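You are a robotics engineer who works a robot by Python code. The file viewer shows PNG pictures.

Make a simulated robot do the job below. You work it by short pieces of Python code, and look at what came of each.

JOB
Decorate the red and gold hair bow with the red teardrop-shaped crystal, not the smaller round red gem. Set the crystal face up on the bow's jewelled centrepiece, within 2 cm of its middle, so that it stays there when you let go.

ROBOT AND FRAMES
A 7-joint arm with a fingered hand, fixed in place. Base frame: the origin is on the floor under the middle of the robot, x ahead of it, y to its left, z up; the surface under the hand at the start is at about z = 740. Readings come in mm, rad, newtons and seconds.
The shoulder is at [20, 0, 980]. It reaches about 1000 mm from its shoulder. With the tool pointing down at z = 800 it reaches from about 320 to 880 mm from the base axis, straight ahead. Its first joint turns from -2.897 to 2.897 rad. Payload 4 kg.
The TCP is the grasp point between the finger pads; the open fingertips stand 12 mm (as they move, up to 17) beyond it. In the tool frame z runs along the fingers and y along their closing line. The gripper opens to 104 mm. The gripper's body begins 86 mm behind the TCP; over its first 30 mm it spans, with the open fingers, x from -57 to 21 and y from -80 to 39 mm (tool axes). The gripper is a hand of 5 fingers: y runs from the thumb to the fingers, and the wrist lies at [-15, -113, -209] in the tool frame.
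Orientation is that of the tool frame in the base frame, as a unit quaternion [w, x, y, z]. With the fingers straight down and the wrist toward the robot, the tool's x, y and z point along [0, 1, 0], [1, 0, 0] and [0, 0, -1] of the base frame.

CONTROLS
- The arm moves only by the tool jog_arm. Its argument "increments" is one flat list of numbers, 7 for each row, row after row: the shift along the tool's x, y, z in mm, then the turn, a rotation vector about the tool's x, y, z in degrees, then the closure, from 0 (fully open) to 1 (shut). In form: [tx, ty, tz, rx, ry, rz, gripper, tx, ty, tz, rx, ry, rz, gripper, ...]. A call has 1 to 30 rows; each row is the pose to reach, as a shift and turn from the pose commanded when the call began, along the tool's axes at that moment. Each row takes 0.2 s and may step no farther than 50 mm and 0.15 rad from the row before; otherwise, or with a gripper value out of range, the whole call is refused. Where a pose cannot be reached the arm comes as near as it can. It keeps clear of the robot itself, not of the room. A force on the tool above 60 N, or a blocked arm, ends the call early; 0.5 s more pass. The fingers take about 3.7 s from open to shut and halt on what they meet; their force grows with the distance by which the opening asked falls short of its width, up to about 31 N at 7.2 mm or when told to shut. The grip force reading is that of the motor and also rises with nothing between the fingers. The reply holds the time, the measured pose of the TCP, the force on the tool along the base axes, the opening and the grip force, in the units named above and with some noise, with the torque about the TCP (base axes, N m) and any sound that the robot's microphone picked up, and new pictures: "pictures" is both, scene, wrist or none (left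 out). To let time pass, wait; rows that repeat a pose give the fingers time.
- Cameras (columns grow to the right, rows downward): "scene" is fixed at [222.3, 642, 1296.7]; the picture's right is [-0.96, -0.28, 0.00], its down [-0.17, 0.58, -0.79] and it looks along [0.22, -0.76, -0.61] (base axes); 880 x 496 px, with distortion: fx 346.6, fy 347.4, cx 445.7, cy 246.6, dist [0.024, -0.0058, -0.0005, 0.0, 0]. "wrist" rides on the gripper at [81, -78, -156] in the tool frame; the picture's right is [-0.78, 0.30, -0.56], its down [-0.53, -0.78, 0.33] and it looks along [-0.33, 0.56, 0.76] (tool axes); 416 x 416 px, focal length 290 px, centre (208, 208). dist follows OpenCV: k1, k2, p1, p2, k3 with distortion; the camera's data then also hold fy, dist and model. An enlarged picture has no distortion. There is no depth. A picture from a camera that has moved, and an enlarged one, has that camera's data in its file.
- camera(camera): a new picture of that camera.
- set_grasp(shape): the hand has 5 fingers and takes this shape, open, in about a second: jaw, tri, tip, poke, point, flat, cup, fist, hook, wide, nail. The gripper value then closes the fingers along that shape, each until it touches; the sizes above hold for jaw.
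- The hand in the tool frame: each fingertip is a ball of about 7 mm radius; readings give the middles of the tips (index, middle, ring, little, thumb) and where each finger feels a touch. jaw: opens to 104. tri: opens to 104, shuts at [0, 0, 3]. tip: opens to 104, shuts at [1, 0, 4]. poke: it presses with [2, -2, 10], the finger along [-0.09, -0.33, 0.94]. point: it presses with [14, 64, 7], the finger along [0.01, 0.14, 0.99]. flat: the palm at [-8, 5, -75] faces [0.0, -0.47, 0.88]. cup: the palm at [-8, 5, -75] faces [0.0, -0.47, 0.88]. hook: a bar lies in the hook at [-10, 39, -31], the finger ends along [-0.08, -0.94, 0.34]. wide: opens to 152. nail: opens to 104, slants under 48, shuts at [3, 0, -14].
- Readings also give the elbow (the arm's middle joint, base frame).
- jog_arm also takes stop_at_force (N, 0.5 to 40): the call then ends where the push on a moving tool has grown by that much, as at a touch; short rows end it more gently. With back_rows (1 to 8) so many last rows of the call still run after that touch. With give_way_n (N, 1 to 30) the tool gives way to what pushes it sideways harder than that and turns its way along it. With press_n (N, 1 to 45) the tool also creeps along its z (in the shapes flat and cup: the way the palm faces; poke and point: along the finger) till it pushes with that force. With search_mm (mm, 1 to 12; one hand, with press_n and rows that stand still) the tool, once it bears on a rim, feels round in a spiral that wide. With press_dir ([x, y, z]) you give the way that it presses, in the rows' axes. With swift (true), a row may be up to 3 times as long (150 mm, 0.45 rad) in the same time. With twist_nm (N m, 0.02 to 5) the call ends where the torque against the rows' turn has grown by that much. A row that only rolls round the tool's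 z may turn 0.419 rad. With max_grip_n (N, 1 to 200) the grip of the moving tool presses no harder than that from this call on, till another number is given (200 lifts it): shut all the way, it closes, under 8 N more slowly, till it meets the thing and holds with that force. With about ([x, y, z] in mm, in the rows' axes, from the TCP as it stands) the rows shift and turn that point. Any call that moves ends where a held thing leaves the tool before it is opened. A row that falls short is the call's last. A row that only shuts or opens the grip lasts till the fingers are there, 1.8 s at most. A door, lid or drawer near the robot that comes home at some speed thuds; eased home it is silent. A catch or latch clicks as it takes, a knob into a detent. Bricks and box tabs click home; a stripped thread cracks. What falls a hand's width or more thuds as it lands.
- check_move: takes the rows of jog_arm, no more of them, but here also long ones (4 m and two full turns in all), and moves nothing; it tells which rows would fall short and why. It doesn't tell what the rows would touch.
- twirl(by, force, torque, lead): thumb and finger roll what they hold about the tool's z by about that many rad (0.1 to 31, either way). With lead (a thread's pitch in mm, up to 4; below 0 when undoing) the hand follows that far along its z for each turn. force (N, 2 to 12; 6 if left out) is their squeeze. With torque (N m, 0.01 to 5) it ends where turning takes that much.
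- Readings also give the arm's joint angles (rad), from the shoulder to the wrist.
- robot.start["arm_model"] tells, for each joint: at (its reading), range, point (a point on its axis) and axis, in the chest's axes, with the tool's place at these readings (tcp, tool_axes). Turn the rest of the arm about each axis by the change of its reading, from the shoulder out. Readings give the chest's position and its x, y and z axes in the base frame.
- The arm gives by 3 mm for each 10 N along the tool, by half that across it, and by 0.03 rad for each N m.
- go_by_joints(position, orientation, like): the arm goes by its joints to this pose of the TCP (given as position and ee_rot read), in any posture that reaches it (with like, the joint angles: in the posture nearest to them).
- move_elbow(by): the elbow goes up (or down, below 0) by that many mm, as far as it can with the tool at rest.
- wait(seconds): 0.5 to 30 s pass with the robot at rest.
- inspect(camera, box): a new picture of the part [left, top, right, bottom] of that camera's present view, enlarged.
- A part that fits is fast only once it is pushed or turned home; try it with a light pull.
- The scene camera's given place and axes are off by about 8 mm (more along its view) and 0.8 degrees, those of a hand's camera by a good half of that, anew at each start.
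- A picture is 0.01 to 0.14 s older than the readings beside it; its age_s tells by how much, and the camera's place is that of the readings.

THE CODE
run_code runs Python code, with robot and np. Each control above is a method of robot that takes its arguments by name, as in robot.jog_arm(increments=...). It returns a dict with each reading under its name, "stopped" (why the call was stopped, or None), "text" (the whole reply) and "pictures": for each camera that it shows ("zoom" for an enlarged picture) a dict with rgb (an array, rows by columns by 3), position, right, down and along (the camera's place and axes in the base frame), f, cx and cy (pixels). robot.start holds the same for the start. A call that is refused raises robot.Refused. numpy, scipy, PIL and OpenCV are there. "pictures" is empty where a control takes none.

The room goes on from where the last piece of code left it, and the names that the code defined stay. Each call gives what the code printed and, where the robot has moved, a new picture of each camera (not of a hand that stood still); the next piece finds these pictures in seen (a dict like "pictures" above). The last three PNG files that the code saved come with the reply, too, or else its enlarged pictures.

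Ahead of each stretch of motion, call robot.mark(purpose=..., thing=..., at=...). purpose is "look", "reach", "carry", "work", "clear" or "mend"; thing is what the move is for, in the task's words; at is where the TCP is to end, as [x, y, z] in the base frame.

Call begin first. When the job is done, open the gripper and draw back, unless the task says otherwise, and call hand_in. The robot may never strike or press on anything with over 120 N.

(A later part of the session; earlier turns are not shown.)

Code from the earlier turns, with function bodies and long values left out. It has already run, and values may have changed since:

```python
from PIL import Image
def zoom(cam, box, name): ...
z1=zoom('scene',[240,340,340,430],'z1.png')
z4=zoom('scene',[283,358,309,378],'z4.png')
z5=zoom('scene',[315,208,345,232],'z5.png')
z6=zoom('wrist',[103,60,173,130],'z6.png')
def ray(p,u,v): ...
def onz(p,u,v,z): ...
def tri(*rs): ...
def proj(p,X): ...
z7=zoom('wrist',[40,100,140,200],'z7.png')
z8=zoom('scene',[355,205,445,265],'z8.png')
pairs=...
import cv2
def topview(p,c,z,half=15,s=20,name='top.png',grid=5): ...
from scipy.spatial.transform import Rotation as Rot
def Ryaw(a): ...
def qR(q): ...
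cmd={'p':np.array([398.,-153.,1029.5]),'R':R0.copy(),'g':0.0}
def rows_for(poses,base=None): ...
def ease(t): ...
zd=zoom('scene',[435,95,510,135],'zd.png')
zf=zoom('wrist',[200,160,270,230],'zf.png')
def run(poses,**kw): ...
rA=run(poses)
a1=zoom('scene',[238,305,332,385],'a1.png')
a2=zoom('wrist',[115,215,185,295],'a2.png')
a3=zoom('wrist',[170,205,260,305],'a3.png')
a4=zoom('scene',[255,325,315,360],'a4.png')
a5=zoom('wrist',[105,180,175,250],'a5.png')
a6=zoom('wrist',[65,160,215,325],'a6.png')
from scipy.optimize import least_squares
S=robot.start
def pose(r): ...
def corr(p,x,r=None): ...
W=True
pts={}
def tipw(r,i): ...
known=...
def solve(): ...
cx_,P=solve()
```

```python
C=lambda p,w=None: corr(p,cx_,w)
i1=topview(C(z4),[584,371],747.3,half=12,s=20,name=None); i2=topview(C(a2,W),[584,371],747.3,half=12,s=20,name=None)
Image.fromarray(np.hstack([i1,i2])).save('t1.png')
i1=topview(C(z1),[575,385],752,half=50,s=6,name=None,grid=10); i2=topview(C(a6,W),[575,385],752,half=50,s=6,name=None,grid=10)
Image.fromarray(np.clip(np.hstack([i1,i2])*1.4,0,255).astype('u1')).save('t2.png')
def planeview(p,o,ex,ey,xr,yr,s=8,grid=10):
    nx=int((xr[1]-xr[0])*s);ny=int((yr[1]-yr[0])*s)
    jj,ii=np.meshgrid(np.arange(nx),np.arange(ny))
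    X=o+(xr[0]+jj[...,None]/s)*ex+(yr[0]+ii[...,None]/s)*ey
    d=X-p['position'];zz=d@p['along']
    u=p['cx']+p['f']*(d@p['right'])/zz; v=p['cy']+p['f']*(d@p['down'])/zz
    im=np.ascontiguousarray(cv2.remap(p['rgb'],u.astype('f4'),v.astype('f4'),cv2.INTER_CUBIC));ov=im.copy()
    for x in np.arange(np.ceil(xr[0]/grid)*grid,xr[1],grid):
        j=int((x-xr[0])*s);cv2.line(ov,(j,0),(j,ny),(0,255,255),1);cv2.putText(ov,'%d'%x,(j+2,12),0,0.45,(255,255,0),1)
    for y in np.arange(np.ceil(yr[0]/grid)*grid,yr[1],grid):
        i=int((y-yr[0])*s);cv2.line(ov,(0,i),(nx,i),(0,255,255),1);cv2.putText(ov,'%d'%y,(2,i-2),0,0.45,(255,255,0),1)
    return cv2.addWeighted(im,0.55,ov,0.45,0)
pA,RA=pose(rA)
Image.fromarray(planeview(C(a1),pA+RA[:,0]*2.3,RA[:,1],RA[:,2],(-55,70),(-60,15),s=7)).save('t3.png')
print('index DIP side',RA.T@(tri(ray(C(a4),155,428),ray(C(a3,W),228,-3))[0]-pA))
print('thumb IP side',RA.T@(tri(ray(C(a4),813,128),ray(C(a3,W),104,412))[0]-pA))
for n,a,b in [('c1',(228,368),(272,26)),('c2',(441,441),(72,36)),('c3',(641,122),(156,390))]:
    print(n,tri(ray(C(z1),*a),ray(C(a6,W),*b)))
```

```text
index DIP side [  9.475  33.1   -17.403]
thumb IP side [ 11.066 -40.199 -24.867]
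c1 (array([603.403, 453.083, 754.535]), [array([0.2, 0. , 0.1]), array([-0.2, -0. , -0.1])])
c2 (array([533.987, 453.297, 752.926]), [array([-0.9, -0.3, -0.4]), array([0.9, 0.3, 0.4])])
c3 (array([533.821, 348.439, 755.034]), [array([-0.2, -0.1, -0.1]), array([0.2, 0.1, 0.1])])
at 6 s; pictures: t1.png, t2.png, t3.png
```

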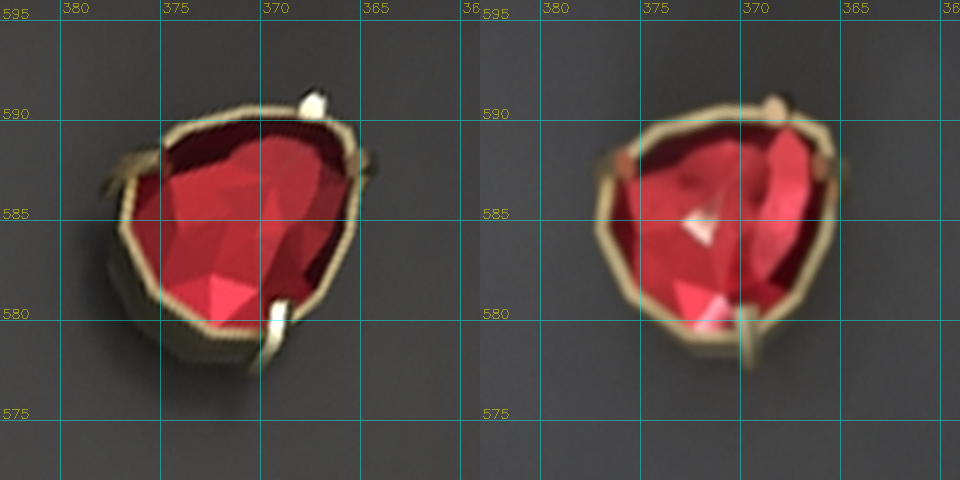

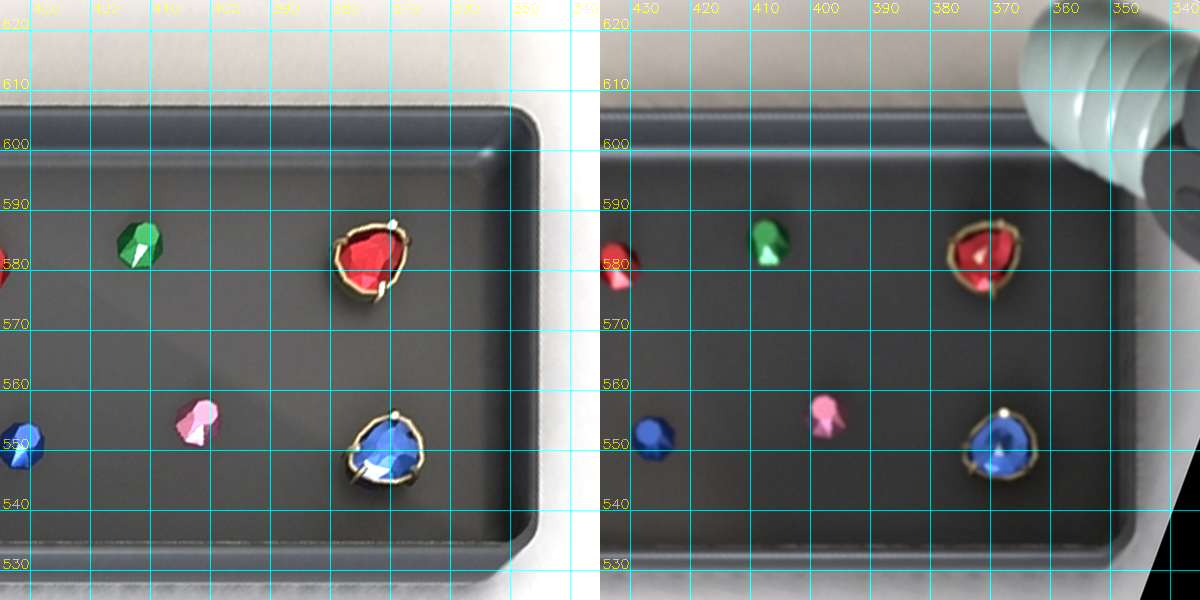

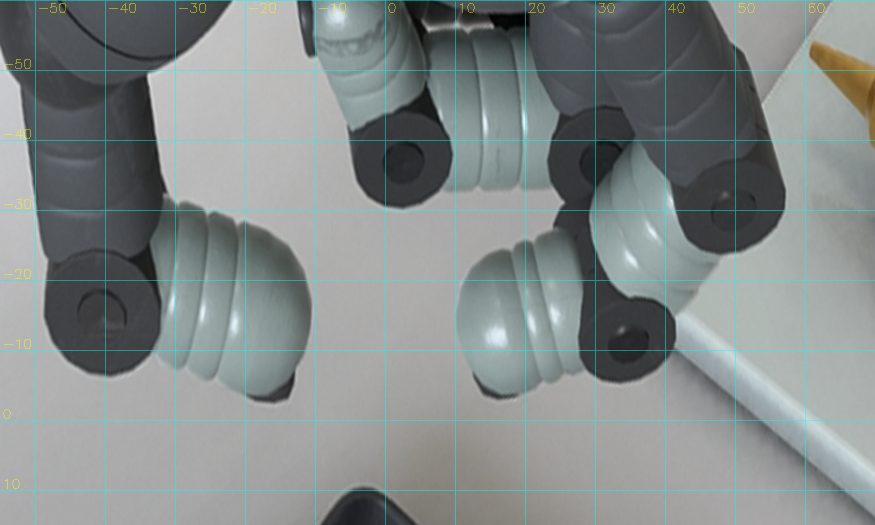

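```python
robot.mark(purpose='reach',thing='red teardrop-shaped crystal',at=[585,371,770])
r=robot.set_grasp(shape='tip'); print(r['text'])
p0=cmd['p'].copy(); p1=np.array([584.3,371.0,770.5])
N=18
poses=[(p0+(p1-p0)*ease(i/N),Ryaw(48),min(0.845,0.845*i/(N-3))) for i in range(1,N+1)]
rB=run(poses)
b1=zoom('scene',[255,330,325,385],'b1.png')
b2=zoom('wrist',[150,205,240,295],'b2.png')
```

```text
t: 7.0
position: [582.9, 367.8, 799.0]
ee_rot: [0.001, 0.361, 0.933, -0.002]
force: [0.9, 0.4, 0.0]
wrist_torque: [0.01, 0.0, -0.02]
finger_gap: 91.1
finger_force: 0.0
shape: tip
fingertips: [[-0.2, 56.7, 3.1], [-8.5, -4.0, -47.7], [-25.6, -6.9, -55.0], [-36.4, -7.7, -62.6], [1.1, -58.9, 2.2]]
joint angles: [-0.812, 0.848, -0.471, 1.45, 1.189, 0.524, -1.197]
elbow: [217.7, 207.5, 1230.1]
chest position: [-0.4, 0.1, 980.7]
chest axes: [[1.0, 0.0, 0.0], [0.0, 1.0, 0.0], [0.0, 0.0, 1.0]]
t: 11.2
position: [584.1, 369.4, 771.2]
ee_rot: [0.001, 0.361, 0.933, -0.002]
force: [0.7, -0.6, 0.4]
wrist_torque: [0.01, 0.0, 0.0]
finger_gap: 15.9
finger_force: 0.1
shape: tip
fingertips: [[0.5, 15.0, 3.9], [-8.5, -4.0, -47.7], [-25.6, -6.9, -55.0], [-36.4, -7.7, -62.6], [-0.4, -15.5, 3.1]]
joint angles: [-0.785, 0.897, -0.433, 1.44, 1.248, 0.487, -1.264]
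elbow: [228.4, 208.7, 1216.2]
joints allow a turn about the tool's z of: [2.618, -1.92]
chest position: [-0.4, 0.1, 980.7]
chest axes: [[1.0, 0.0, 0.0], [0.0, 1.0, 0.0], [0.0, 0.0, 1.0]]
{'position': array([ 222.3,  642. , 1296.7]), 'right': array([-0.96, -0.28,  0.  ]), 'down': array([-0.17 ,  0.583, -0.794]), 'along': array([ 0.222, -0.763, -0.608]), 'f': 3153.1, 'cx': 1846.4, 'cy': -751.6, 'age_s': 0.029} (497, 880, 3)
{'position': array([471.5, 367.6, 926.5]), 'right': array([ 0.773, -0.299,  0.559]), 'down': array([-0.125, -0.936, -0.328]), 'along': array([ 0.622,  0.183, -0.761]), 'f': 1338.3, 'cx': 268.1, 'cy': 13.9, 'age_s': 0.047} (416, 416, 3)
at 11 s; pictures: scene, wrist, b1.png, b2.png
```

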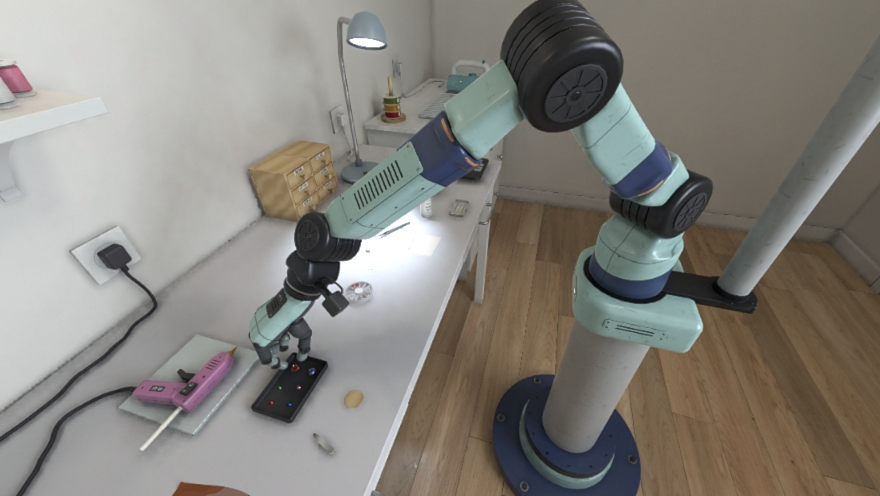

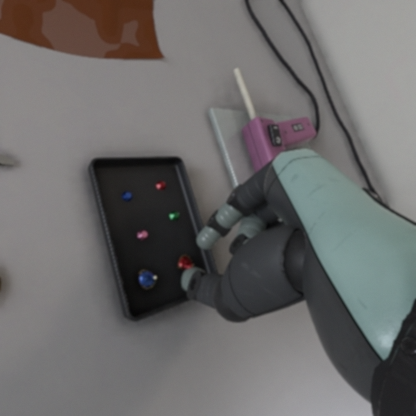

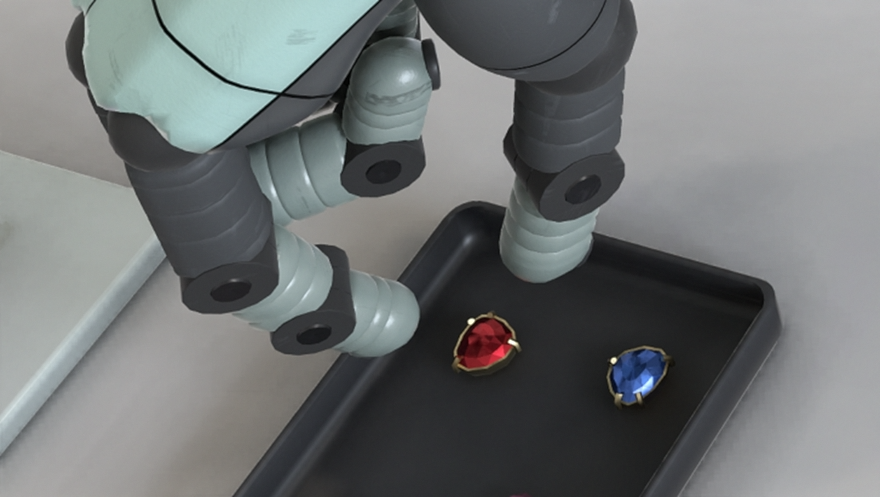

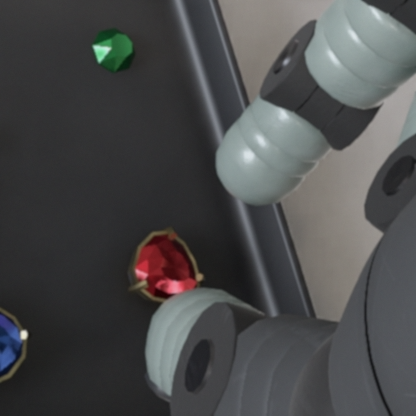

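```python
pB,RB=pose(rB)
def circ(pp):
    pp=np.array(pp,float);A=np.c_[2*pp,np.ones(len(pp))];s=np.linalg.lstsq(A,(pp**2).sum(1),rcond=None)[0];return s[:2],np.sqrt(s[2]+s[:2]@s[:2])
def overlay(p,items,name,sc=1):
    im=cv2.resize(np.ascontiguousarray(p['rgb']),None,fx=sc,fy=sc,interpolation=cv2.INTER_CUBIC)
    for X,r in items:
        u,v=proj(p,X);d=np.linalg.norm(X-p['position']);n=(X-p['position'])/d
        e1=np.cross(n,[0,0,1.]);e1/=np.linalg.norm(e1);e2=np.cross(n,e1)
        if r>0:
            q=np.array([proj(p,X+r*(np.cos(t)*e1+np.sin(t)*e2)) for t in np.linspace(0,6.283,60)])*sc
            cv2.polylines(im,[q.round().astype('i4')],True,(255,255,0),1)
        cv2.circle(im,(int(round(u*sc)),int(round(v*sc))),2,(0,255,0),-1)
    Image.fromarray(im).save(name)
items=[(tipw(rB,0),6.7),(tipw(rB,4),8.0)]+[(P[k],0) for k in ('rp1','rp2','rp3','rp4','green','bp1')]
overlay(C(b1),items,'o1.png');overlay(C(b2,W),items,'o2.png',2)
print('tips',tipw(rB,0),tipw(rB,4))
for n,a,b in [('DIP',(315,334),(286,58)),('IP',(582,188),(199,364))]:
    X,e=tri(ray(C(b1),*a),ray(C(b2,W),*b));print(n,RB.T@(X-pB),e)
Image.fromarray(planeview(C(b1),pB,RB[:,1],RB[:,2],(-45,55),(-45,25),s=8,grid=5)).save('t3.png')
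```

```text
tips [593.828 380.813 767.253] [573.964 357.654 768.148]
DIP [ 9.514 25.087 -9.495] [array([ 0.2, -0. ,  0.2]), array([-0.2,  0. , -0.2])]
IP [  9.898 -25.37  -17.387] [array([0.5, 0. , 0.3]), array([-0.5, -0. , -0.3])]
at 11 s; pictures: o1.png, o2.png, t3.png
```

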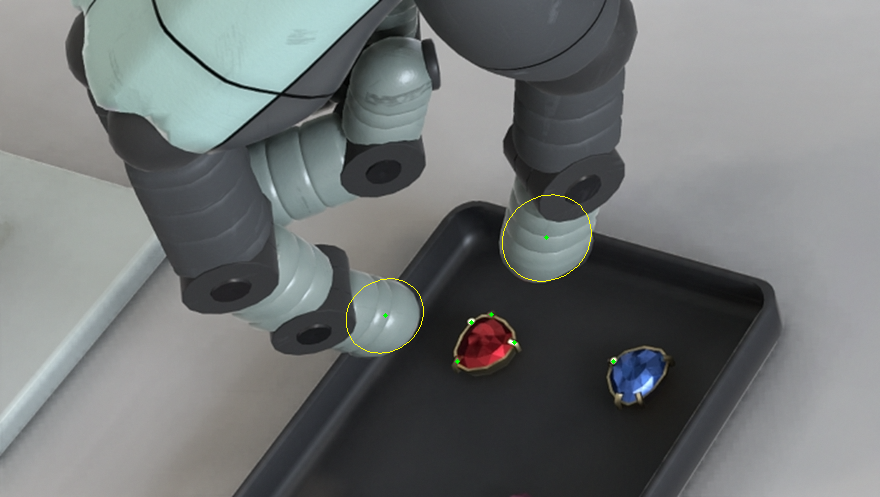

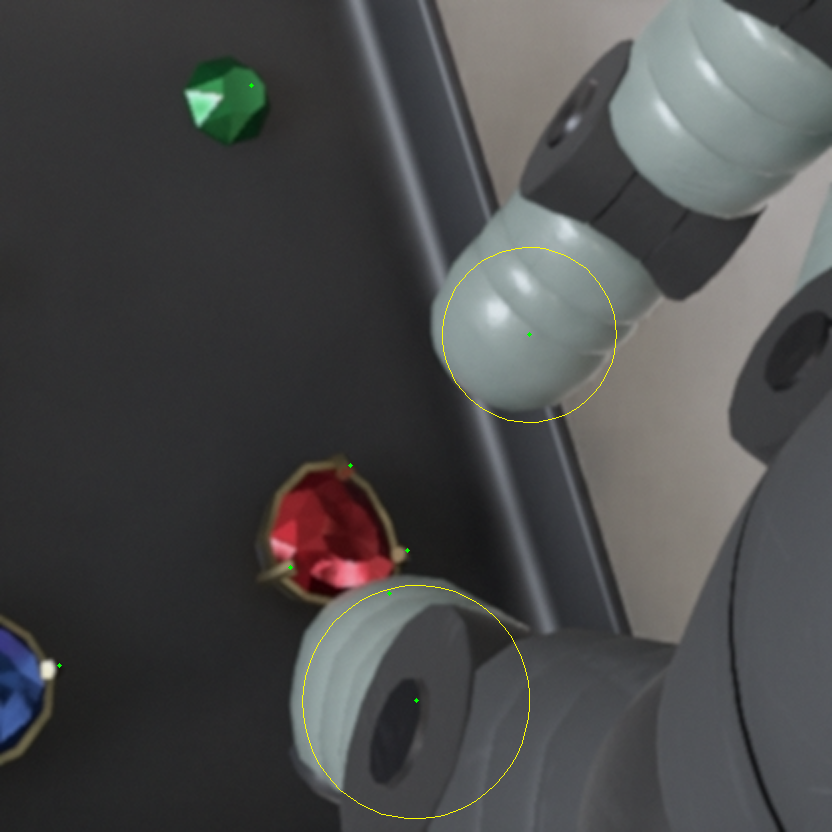

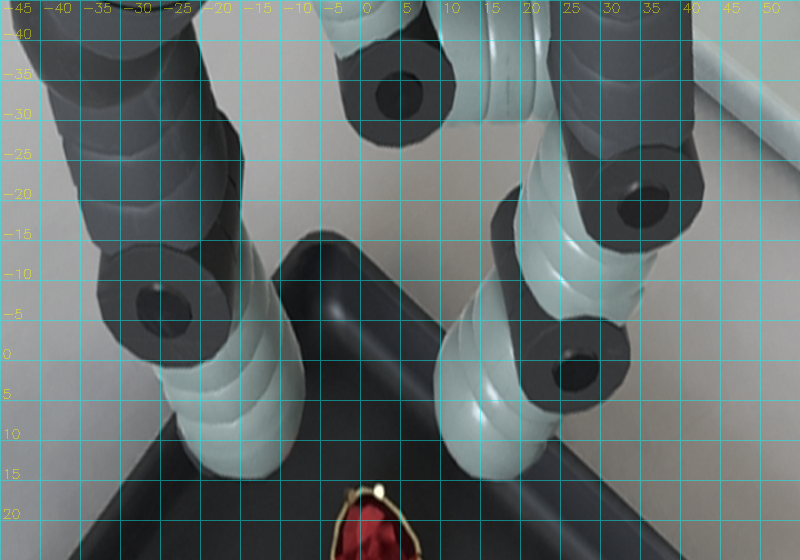

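```python
robot.mark(purpose='reach',thing='red teardrop-shaped crystal',at=[584.3,372.2,754.3])
p0=cmd['p'].copy(); xy=np.array([584.4,372.6])
zs=[769,766.5,763.5,761,759,757.6,756.6,755.9,755.3,754.8,754.3,753.8,753.3,752.8,752.3]
poses=[(np.r_[p0[:2]+(xy-p0[:2])*min(1,(i+1)/3),z],Ryaw(48),0.845) for i,z in enumerate(zs)]
rC=run(poses,stop_at_force=2.0)
c1=zoom('scene',[270,345,325,385],'c1.png')
c2=zoom('wrist',[160,210,240,300],'c2.png')
```

```text
t: 14.7
position: [585.1, 371.4, 754.2]
ee_rot: [0.001, 0.361, 0.933, -0.002]
force: [0.1, 0.0, 0.1]
wrist_torque: [-0.01, -0.02, 0.01]
finger_gap: 16.2
finger_force: 0.1
shape: tip
fingertips: [[1.2, 15.4, 4.1], [-8.5, -4.0, -47.7], [-25.6, -6.9, -55.0], [-36.4, -7.7, -62.6], [-0.4, -15.5, 3.1]]
touch: [[2.8, 16.5, 11.3], -, -, -, -]
joint angles: [-0.768, 0.923, -0.4, 1.433, 1.272, 0.459, -1.297]
elbow: [235.1, 211.8, 1207.9]
joints allow a turn about the tool's z of: [2.618, -1.92]
chest position: [-0.4, 0.1, 980.7]
chest axes: [[1.0, 0.0, 0.0], [0.0, 1.0, 0.0], [0.0, 0.0, 1.0]]
stopped in row 15: the force on the tool changed by as much as was asked; the commanded pose now lies on the row's line, as far along as the tool got
{'position': array([ 222.3,  642. , 1296.7]), 'right': array([-0.96, -0.28,  0.  ]), 'down': array([-0.17 ,  0.583, -0.794]), 'along': array([ 0.222, -0.763, -0.608]), 'f': 4337.1, 'cx': 2282.2, 'cy': -1220.6, 'age_s': 0.049} (497, 880, 3)
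{'position': array([472.7, 370.6, 910.9]), 'right': array([ 0.775, -0.3  ,  0.557]), 'down': array([-0.126, -0.936, -0.329]), 'along': array([ 0.62 ,  0.185, -0.763]), 'f': 1338.3, 'cx': 245.0, 'cy': -9.2, 'age_s': 0.034} (416, 416, 3)
at 15 s; pictures: scene, wrist, c1.png, c2.png
```

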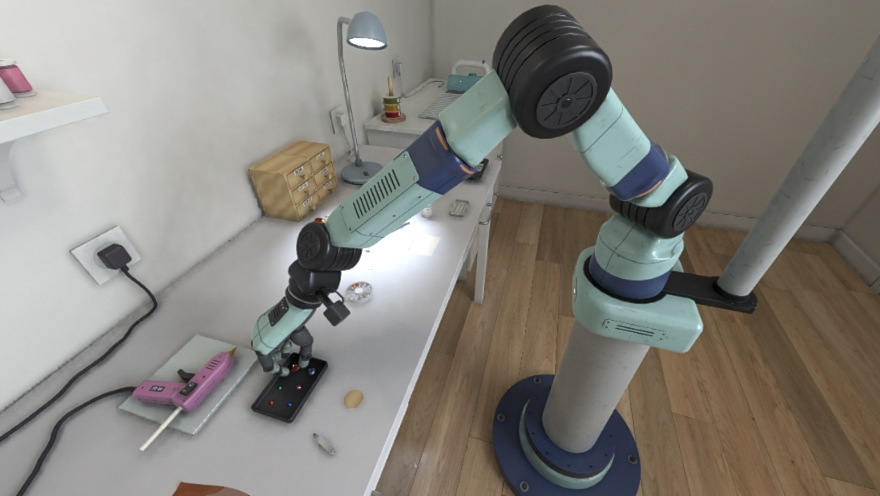

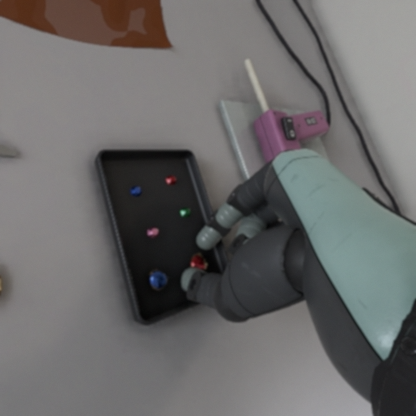

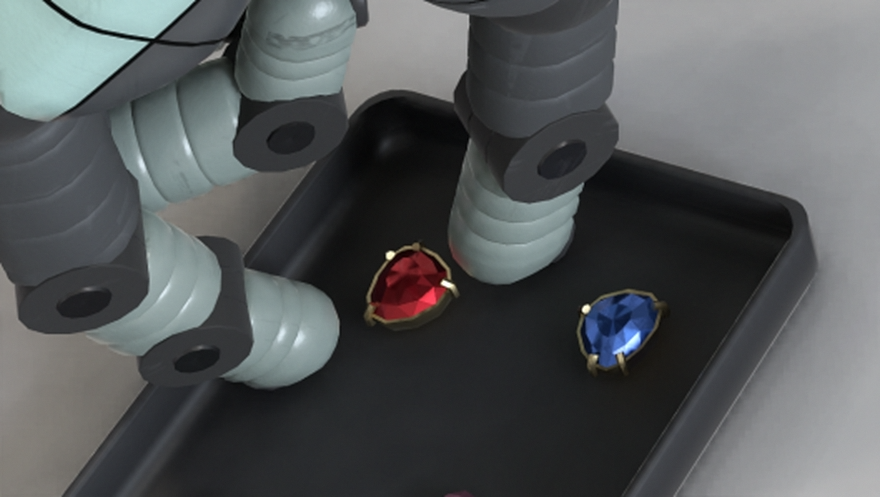

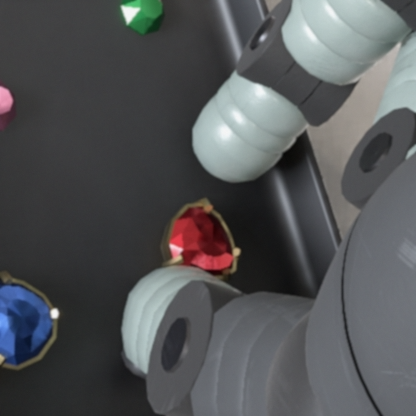

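```python
cmd['p']=np.array([584.4,372.6,754.0])
robot.mark(purpose='reach',thing='red teardrop-shaped crystal',at=[584.4,372.2,754.0])
rD=run([(cmd['p'],cmd['R'],1.0)],max_grip_n=4)
d1=zoom('scene',[275,350,320,382],'d1.png')
d2=zoom('wrist',[165,220,235,295],'d2.png')
```

```text
t: 16.2
position: [585.7, 372.0, 755.4]
ee_rot: [0.001, 0.361, 0.933, -0.002]
force: [0.0, 0.8, 4.1]
mean force: [-0.35, 0.09, 1.53]
wrist_torque: [0.03, 0.01, 0.02]
finger_gap: 0.0
finger_force: 2.5
shape: tip
fingertips: [[0.8, 4.5, 4.4], [-9.4, -4.4, -53.3], [-25.2, -7.2, -59.7], [-35.5, -7.0, -66.3], [0.7, -6.9, 3.0]]
touch: [[-0.3, 1.8, 6.3], -, -, -, [0.4, -2.2, 5.5]]
joint angles: [-0.77, 0.922, -0.401, 1.433, 1.271, 0.461, -1.293]
elbow: [240.4, 209.6, 1210.1]
joints allow a turn about the tool's z of: [2.618, -1.92]
chest position: [-0.5, 0.1, 980.7]
chest axes: [[1.0, 0.0, 0.0001], [0.0, 1.0, 0.0], [-0.0001, 0.0, 1.0]]
{'position': array([ 222.3,  642. , 1296.7]), 'right': array([-0.96, -0.28,  0.  ]), 'down': array([-0.17 ,  0.583, -0.794]), 'along': array([ 0.222, -0.763, -0.608]), 'f': 5413.2, 'cx': 2739.2, 'cy': -1600.8, 'age_s': 0.028} (497, 880, 3)
{'position': array([473. , 370.4, 912.1]), 'right': array([ 0.774, -0.301,  0.557]), 'down': array([-0.127, -0.936, -0.329]), 'along': array([ 0.62 ,  0.184, -0.762]), 'f': 1605.9, 'cx': 252.4, 'cy': -66.6, 'age_s': 0.047} (416, 416, 3)
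at 16 s; pictures: scene, wrist, d1.png, d2.png
```

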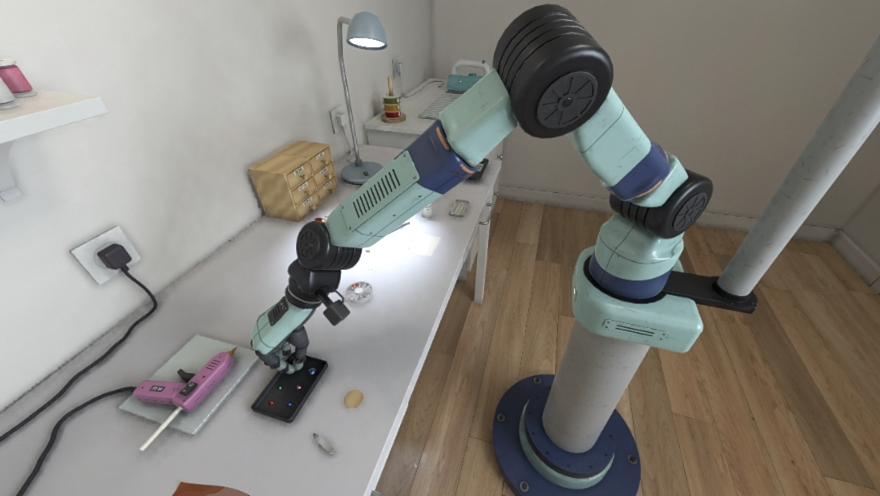

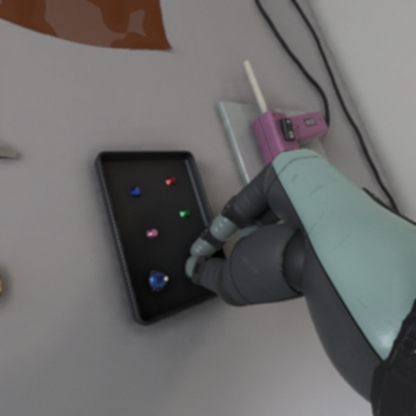

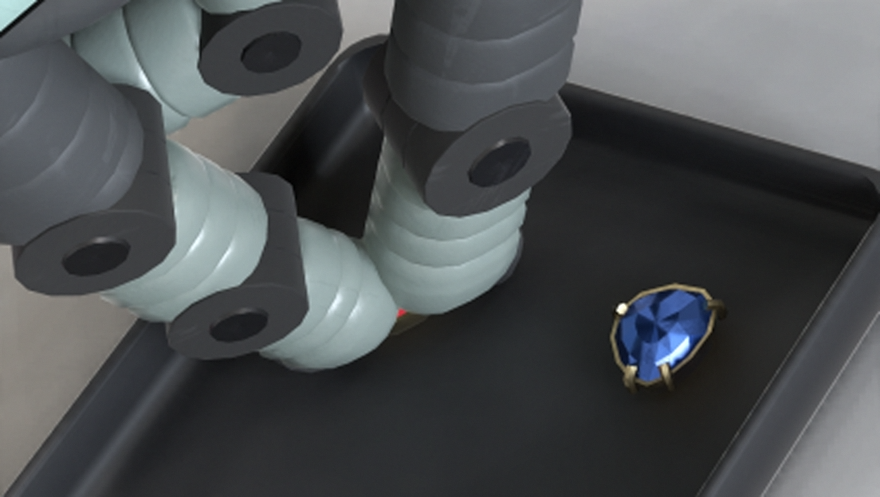

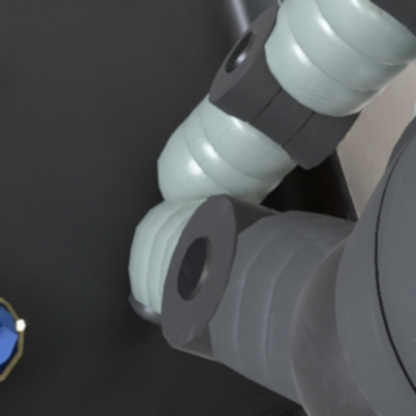

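```python
robot.mark(purpose='mend',thing='red teardrop-shaped crystal',at=[584.4,372.2,754.0])
g=1-8.0/104
rE=run([(cmd['p'],cmd['R'],g)]*3,max_grip_n=2)
e1=zoom('scene',[275,350,320,382],'e1.png')
e2=zoom('wrist',[165,220,235,295],'e2.png')
```

```text
t: 17.9
position: [585.7, 371.5, 755.4]
ee_rot: [0.001, 0.361, 0.933, -0.002]
force: [0.8, -0.4, 0.3]
mean force: [-0.3, 0.07, 1.45]
wrist_torque: [0.01, -0.02, -0.01]
finger_gap: 8.0
finger_force: 0.1
shape: tip
fingertips: [[0.7, 11.0, 4.7], [-8.1, -4.2, -47.2], [-25.8, -6.2, -54.9], [-37.3, -8.1, -62.2], [-0.5, -12.5, 2.9]]
joint angles: [-0.768, 0.923, -0.4, 1.433, 1.272, 0.459, -1.297]
elbow: [239.3, 213.3, 1210.2]
joints allow a turn about the tool's z of: [2.618, -1.92]
chest position: [-0.4, 0.1, 980.7]
chest axes: [[1.0, 0.0, 0.0], [0.0, 1.0, 0.0], [0.0, 0.0, 1.0]]
{'position': array([ 222.3,  642. , 1296.7]), 'right': array([-0.96, -0.28,  0.  ]), 'down': array([-0.17 ,  0.583, -0.794]), 'along': array([ 0.222, -0.763, -0.608]), 'f': 5413.2, 'cx': 2739.2, 'cy': -1600.8, 'age_s': 0.041} (497, 880, 3)
{'position': array([472.7, 370.6, 910.4]), 'right': array([ 0.775, -0.298,  0.557]), 'down': array([-0.124, -0.936, -0.328]), 'along': array([ 0.62 ,  0.185, -0.763]), 'f': 1605.9, 'cx': 252.4, 'cy': -66.6, 'age_s': 0.026} (416, 416, 3)
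at 18 s; pictures: scene, wrist, e1.png, e2.png
```

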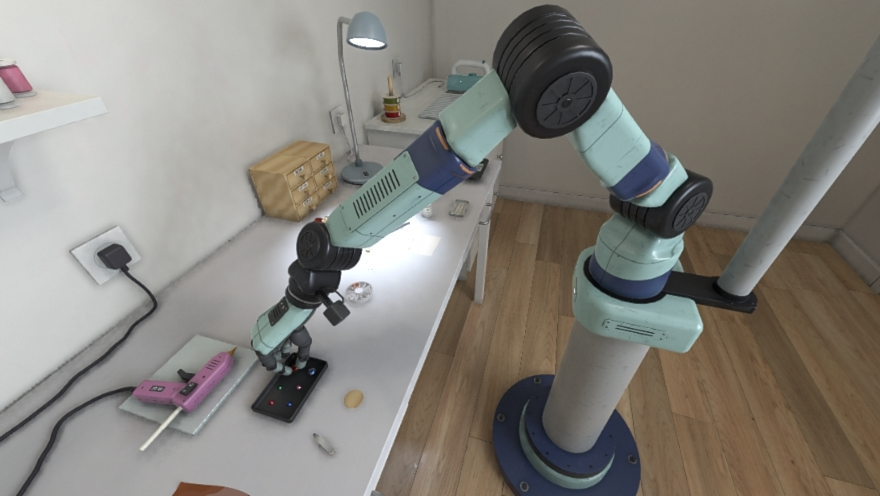

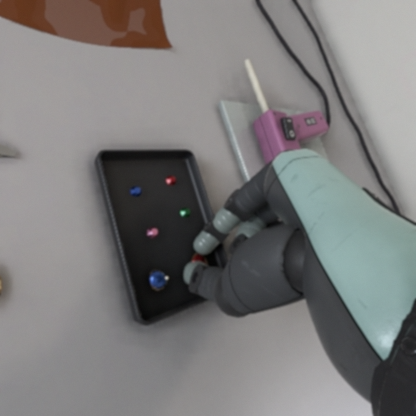

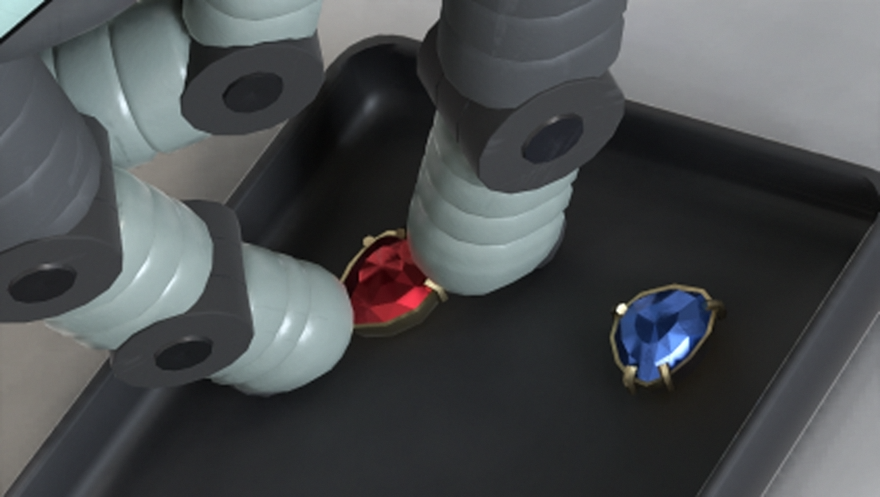

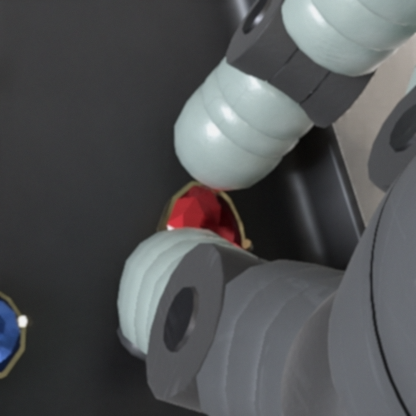

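```python
def crop(p,box,sc,name,gain=1.0,step=20):
    x0,y0,x1,y1=box
    im=cv2.resize(np.ascontiguousarray(p['rgb'][y0:y1,x0:x1]),None,fx=sc,fy=sc,interpolation=cv2.INTER_CUBIC)
    im=(255*(im/255.)**(1/gain)).astype('u1')
    for x in range(-(-x0//step)*step,x1,step):
        cv2.line(im,(int((x-x0)*sc),0),(int((x-x0)*sc),8),(255,255,0),1);cv2.putText(im,str(x),(int((x-x0)*sc)-12,20),0,0.4,(255,255,0),1)
    for y in range(-(-y0//step)*step,y1,step):
        cv2.line(im,(0,int((y-y0)*sc)),(8,int((y-y0)*sc)),(255,255,0),1);cv2.putText(im,str(y),(10,int((y-y0)*sc)+4),0,0.4,(255,255,0),1)
    Image.fromarray(im).save(name)
crop(z4,(350,170,510,330),5,'k1.png',1.8)
def fitsphere(obs,X0,r0):
    def f(x):
        o=[]
        for p,uvs in obs:
            for uv in uvs:
                a,d=ray(p,*uv);w=x[:3]-a;o.append(np.linalg.norm(w-d*(w@d))-x[3])
        return o
    s=least_squares(f,np.r_[X0,r0]);return s.x,np.abs(s.fun).max()
print('crystal prong proj',proj(C(e2,W),P['rp2']),proj(C(e2,W),P['bp1']),proj(C(e1),P['rp2']),proj(C(e1),P['bp1']))
print(fitsphere([(C(e1),[(330,273),(346,293),(353,322),(345,352),(325,375),(297,390),(270,394)]),(C(e2,W),[(179,116),(174,140),(180,163),(200,184),(225,191),(250,186)])],tipw(rE,0),7),tipw(rE,0))
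print(fitsphere([(C(e1),[(408,235),(415,263),(437,286),(468,295),(500,289),(530,272)]),(C(e2,W),[(150,237),(130,258),(119,290),(118,315)])],tipw(rE,4),8),tipw(rE,4))
print('nail pose',fitsphere([(C(a4),[(330,284),(360,298),(374,330),(370,365),(300,408)]),(C(a3,W),[(192,72),(184,100),(228,139),(255,127),(268,108)])],tipw(rA,0),7),tipw(rA,0))
print('nail pose',fitsphere([(C(a4),[(585,143),(558,172),(548,207),(558,242),(590,266),(670,256)]),(C(a3,W),[(108,295),(118,266),(142,246),(168,242),(198,253),(217,280)])],tipw(rA,4),8),tipw(rA,4))
crop(e1,(220,180,580,410),2.5,'k2.png',1.6)
e3=zoom('scene',[358,244,376,260],'k3.png')
```

```text
crystal prong proj (245.13909349139843, 250.77253919348638) (28.427306413098734, 324.7337094711114) (377.6846236761876, 241.6763139193747) (621.9276027277297, 308.5050596308213)
(array([590.094, 382.219, 752.022,   6.771]), 0.2598537840824786) [592.588 380.085 750.665]
(array([575.543, 365.123, 755.09 ,   8.274]), 0.3014065113494713) [577.657 361.906 752.539]
nail pose (array([591.839, 383.097, 814.727,   6.873]), 0.23151954139168662) [592.888 381.683 812.943]
nail pose (array([568.136, 356.141, 816.008,   8.243]), 0.18192655437973393) [569.364 356.583 813.945]
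{'position': array([ 222.3,  642. , 1296.7]), 'right': array([-0.96, -0.28,  0.  ]), 'down': array([-0.17 ,  0.583, -0.794]), 'along': array([ 0.222, -0.763, -0.608]), 'f': 5538.2, 'cx': 1695.5, 'cy': 162.5, 'age_s': 0.041} (497, 880, 3)
at 18 s; pictures: k1.png, k2.png, k3.png
```

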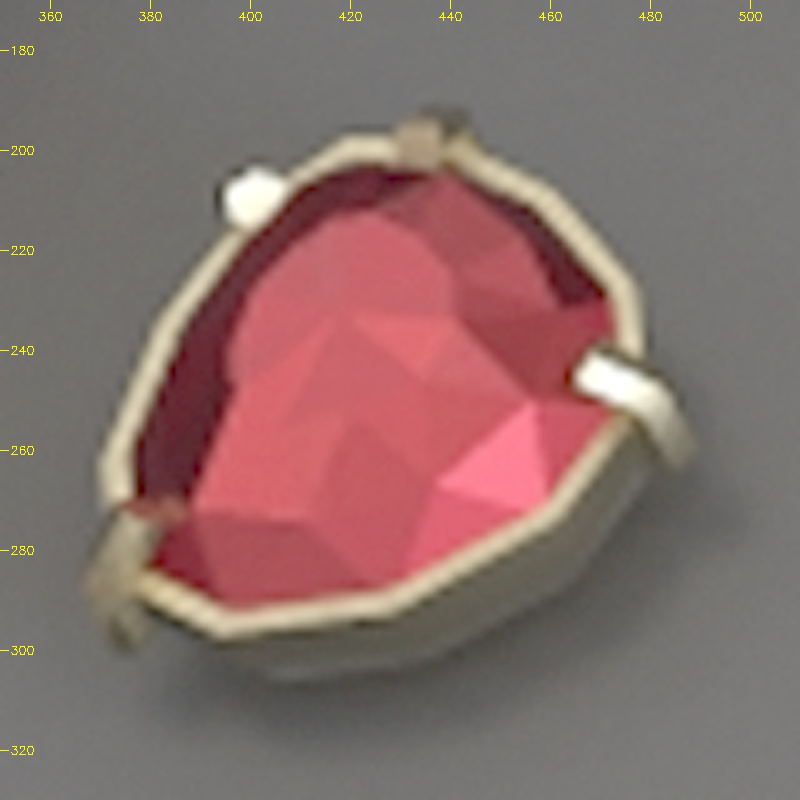

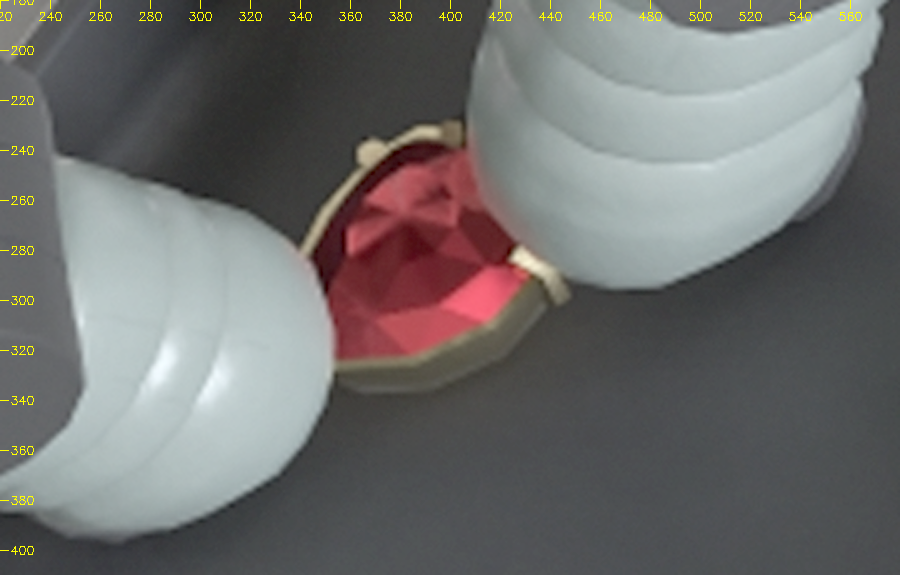

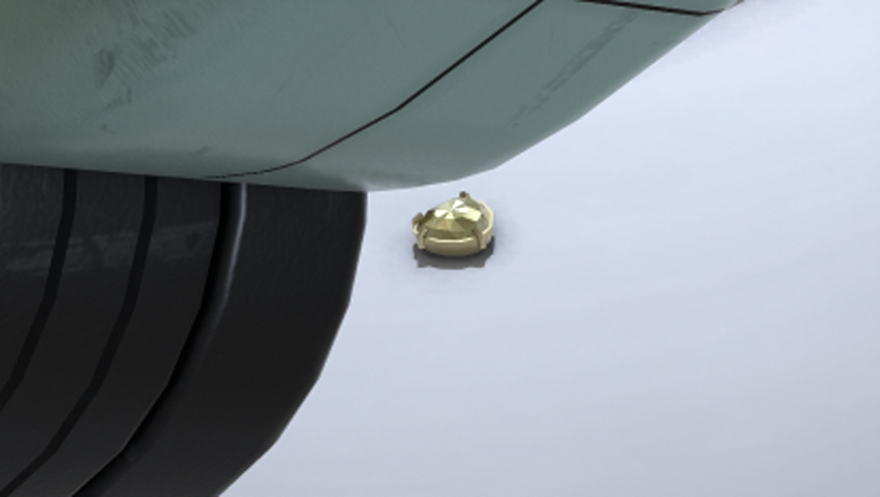

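```python
robot.mark(purpose='mend',thing='red teardrop-shaped crystal',at=[585.2,371.3,753.0])
def Rt(yaw,tilt): return Ryaw(yaw)@Rot.from_euler('x',tilt,degrees=True).as_matrix()
p0=cmd['p'].copy(); p1=p0+Ryaw(48)@np.array([-1.3,0,0.6])
poses=[(p0+(p1-p0)*s,Rt(48-6*s,-4*s),g) for s in (0.3,0.7,1,1,1,1)]
rF=run(poses,press_n=3)
f1=zoom('scene',[275,350,320,382],'e1.png')
f2=zoom('wrist',[165,220,235,295],'e2.png')
```

```text
t: 19.3
position: [586.3, 369.6, 755.0]
ee_rot: [0.012, 0.408, 0.913, 0.029]
force: [-0.6, -0.4, 3.4]
mean force: [-1.28, -0.65, 4.67]
wrist_torque: [0.0, 0.01, -0.01]
finger_gap: 9.8
finger_force: 0.1
shape: tip
fingertips: [[0.7, 11.0, 4.7], [-8.1, -4.2, -47.2], [-25.8, -6.2, -54.9], [-37.3, -8.1, -62.2], [-0.5, -12.5, 2.9]]
touch: [-, -, -, -, [4.2, -14.6, 11.9]]
joint angles: [-0.723, 0.887, -0.302, 1.503, 1.445, 0.311, -1.436]
elbow: [240.7, 192.3, 1219.1]
joints allow a turn about the tool's z of: [0.349, -2.269]
chest position: [-0.5, 0.1, 980.7]
chest axes: [[1.0, 0.0, 0.0001], [0.0, 1.0, 0.0], [-0.0001, 0.0, 1.0]]
{'position': array([ 222.3,  642. , 1296.7]), 'right': array([-0.96, -0.28,  0.  ]), 'down': array([-0.17 ,  0.583, -0.794]), 'along': array([ 0.222, -0.763, -0.608]), 'f': 5413.2, 'cx': 2739.2, 'cy': -1600.8, 'age_s': 0.037} (497, 880, 3)
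{'position': array([467.3, 373.1, 905.2]), 'right': array([ 0.712, -0.406,  0.573]), 'down': array([-0.204, -0.9  , -0.385]), 'along': array([ 0.672,  0.157, -0.724]), 'f': 1605.9, 'cx': 252.4, 'cy': -66.6, 'age_s': 0.055} (416, 416, 3)
at 19 s; pictures: scene, wrist, e1.png, e2.png
```

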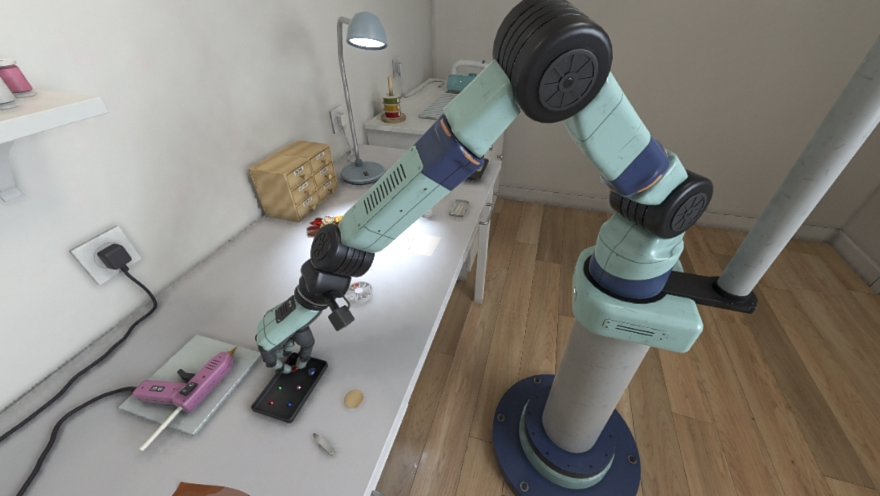

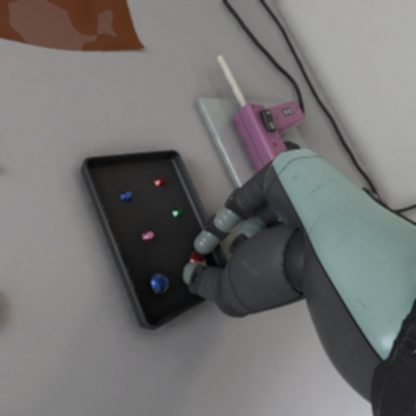

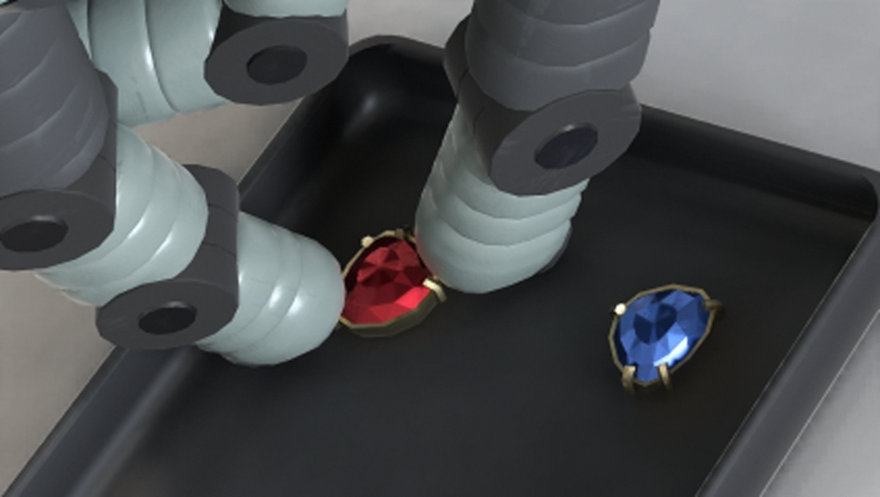

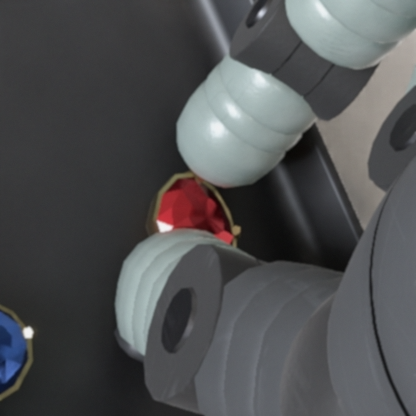

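```python
def fixcam(p,refs):
    # shift the picture so that known points project on their pixels
    q=dict(p); d=np.mean([np.array(uv)-np.array(proj(p,X)) for X,uv in refs],0)
    q['cx']=p['cx']+d[0]; q['cy']=p['cy']+d[1]; print('shift',d); return q
s_=fixcam(C(f1),[(P['bp1'],(620,309))]); w_=fixcam(C(f2,W),[(P['bp1'],(28,332))])
I=fitsphere([(s_,[(322,246),(338,266),(345,295),(336,325),(316,348),(288,362),(262,366)]),(w_,[(181,113),(176,137),(182,160),(202,181),(227,188),(252,183)])],tipw(rF,0),7)[0]
T=fitsphere([(s_,[(415,235),(422,262),(443,284),(474,293),(505,287),(537,270)]),(w_,[(148,238),(128,258),(117,290),(116,315)])],tipw(rF,4),8)[0]
c2_=tri(ray(s_,367,242),ray(w_,237,230))
print(I,T,c2_,P['rp2'])
pF,RF=pose(rF); mid=(I[:3]+T[:3])/2
cen=np.array([584.6,371.5,747.3])+(c2_[0]-P['rp2'])*[1,1,0]
print('crystal from mid, level axes',Ryaw(42).T@(cen-mid),'I',Ryaw(42).T@(I[:3]-cen),'T',Ryaw(42).T@(T[:3]-cen))
```

```text
shift [-1.928  0.495]
shift [ -0.932 -10.592]
[593.109 379.421 752.214   6.816] [576.414 363.775 752.587   7.97 ] (array([590.969, 368.136, 748.253]), [array([-0.,  0., -0.]), array([ 0., -0.,  0.])]) [589.621 368.161 748.728]
crystal from mid, level axes [-0.885  0.8    5.101] I [ 1.113 10.638 -4.914] T [  0.657 -12.238  -5.287]
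at 19 s; pictures: none, as the robot has not moved
```

```python
g5=1-4.8/104
rows=[0,0,0,1.5,0,0,g, 0,0,0,3,0,0,g, 0,0,0,3,0,0,g5]
rG=robot.jog_arm(increments=rows,about=[0,-14.6,11.9],max_grip_n=2);print(rG['text'])
g1=zoom('scene',[275,350,320,382],'e1.png')
g2=zoom('wrist',[165,220,235,295],'e2.png')
```

```text
t: 20.9
position: [587.3, 372.2, 752.9]
ee_rot: [0.004, 0.408, 0.913, 0.008]
force: [-1.0, 0.0, 4.2]
wrist_torque: [-0.02, 0.01, 0.01]
finger_gap: 5.7
finger_force: 2.4
shape: tip
fingertips: [[1.1, 9.6, 4.2], [-8.6, -3.3, -51.7], [-25.3, -6.5, -58.9], [-36.8, -7.6, -65.6], [0.0, -8.1, 2.2]]
touch: [[2.0, 9.5, 11.1], -, -, -, [-0.9, -4.1, 8.4]]
joint angles: [-0.782, 0.913, -0.393, 1.464, 1.307, 0.375, -1.244]
elbow: [233.2, 214.3, 1214.8]
joints allow a turn about the tool's z of: [2.618, -2.094]
chest position: [-0.5, 0.1, 980.7]
chest axes: [[1.0, 0.0, 0.0001], [0.0, 1.0, 0.0], [-0.0001, 0.0, 1.0]]
{'position': array([ 222.3,  642. , 1296.7]), 'right': array([-0.96, -0.28,  0.  ]), 'down': array([-0.17 ,  0.583, -0.794]), 'along': array([ 0.222, -0.763, -0.608]), 'f': 5413.2, 'cx': 2739.2, 'cy': -1600.8, 'age_s': 0.036} (497, 880, 3)
{'position': array([472.2, 377.9, 908.3]), 'right': array([ 0.731, -0.388,  0.561]), 'down': array([-0.22 , -0.913, -0.345]), 'along': array([ 0.646,  0.129, -0.752]), 'f': 1605.9, 'cx': 252.4, 'cy': -66.6, 'age_s': 0.054} (416, 416, 3)
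at 21 s; pictures: scene, wrist, e1.png, e2.png
```

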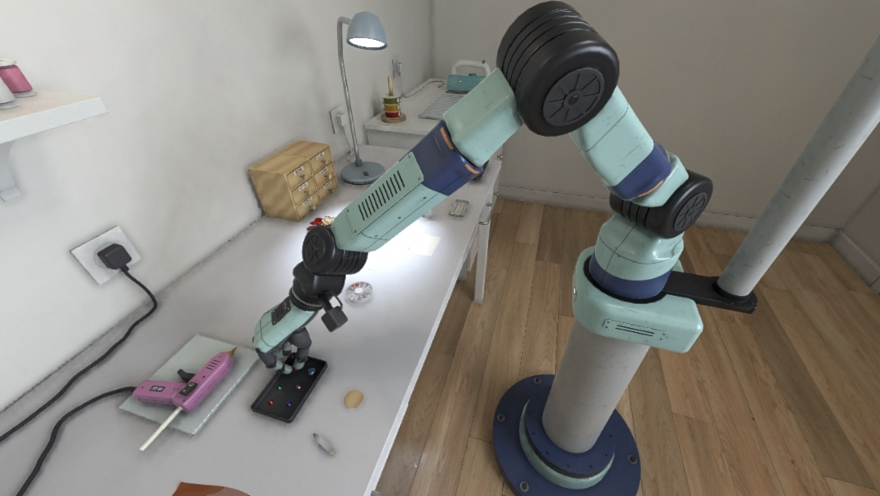

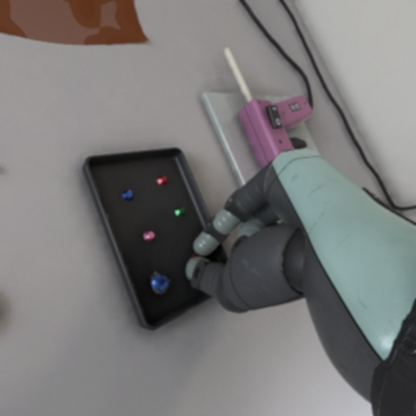

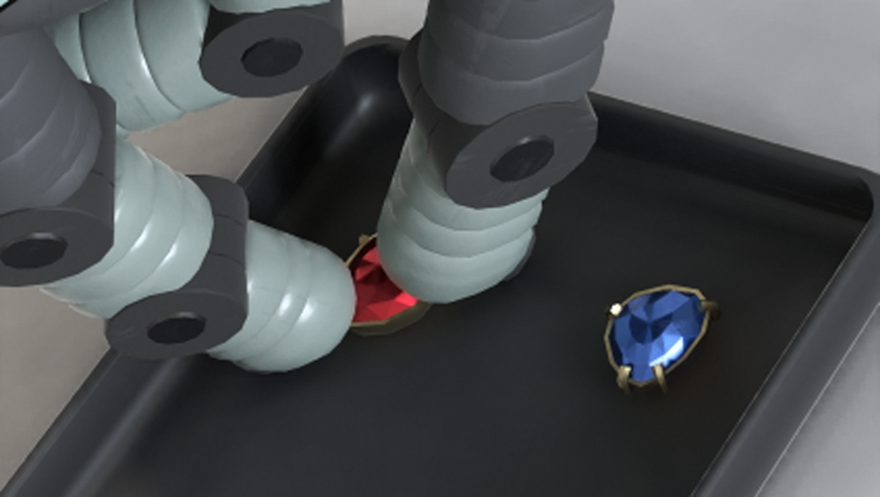

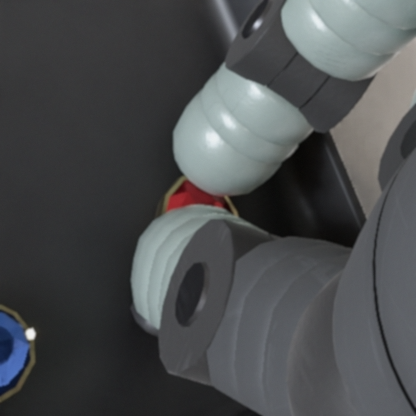

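```python
robot.mark(purpose='carry',thing='red teardrop-shaped crystal',at=[587,372,759])
rows=[]
for z in (0.7,1.5,2.5,4,5.5,6.5): rows+=[0,0,-z,0,0,0,g5]
rH=robot.jog_arm(increments=rows);print(rH['text'])
h1=zoom('scene',[275,350,320,382],'e1.png')
h2=zoom('wrist',[165,220,235,295],'e2.png')
```

```text
t: 22.5
position: [586.1, 372.3, 759.4]
ee_rot: [0.003, 0.408, 0.913, 0.007]
force: [-0.6, -1.0, -0.2]
wrist_torque: [0.01, -0.01, 0.02]
finger_gap: 2.9
finger_force: 0.1
shape: tip
fingertips: [[1.7, 9.6, 3.8], [-8.4, -3.6, -47.8], [-24.8, -6.7, -55.9], [-37.8, -8.4, -62.5], [-0.8, -10.0, 3.2]]
joint angles: [-0.791, 0.902, -0.403, 1.466, 1.292, 0.384, -1.227]
elbow: [233.3, 213.6, 1216.4]
joints allow a turn about the tool's z of: [2.618, -2.094]
chest position: [-0.4, 0.1, 980.7]
chest axes: [[1.0, 0.0, 0.0], [0.0, 1.0, 0.0], [0.0, 0.0, 1.0]]
stopped in row 6: the held thing left the tool; the commanded pose is now the measured one
{'position': array([ 222.3,  642. , 1296.7]), 'right': array([-0.96, -0.28,  0.  ]), 'down': array([-0.17 ,  0.583, -0.794]), 'along': array([ 0.222, -0.763, -0.608]), 'f': 5413.2, 'cx': 2739.2, 'cy': -1600.8, 'age_s': 0.045} (497, 880, 3)
{'position': array([472.2, 378.3, 914.6]), 'right': array([ 0.732, -0.386,  0.562]), 'down': array([-0.217, -0.913, -0.345]), 'along': array([ 0.646,  0.13 , -0.752]), 'f': 1605.9, 'cx': 252.4, 'cy': -66.6, 'age_s': 0.03} (416, 416, 3)
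at 22 s; pictures: scene, wrist, e1.png, e2.png
```

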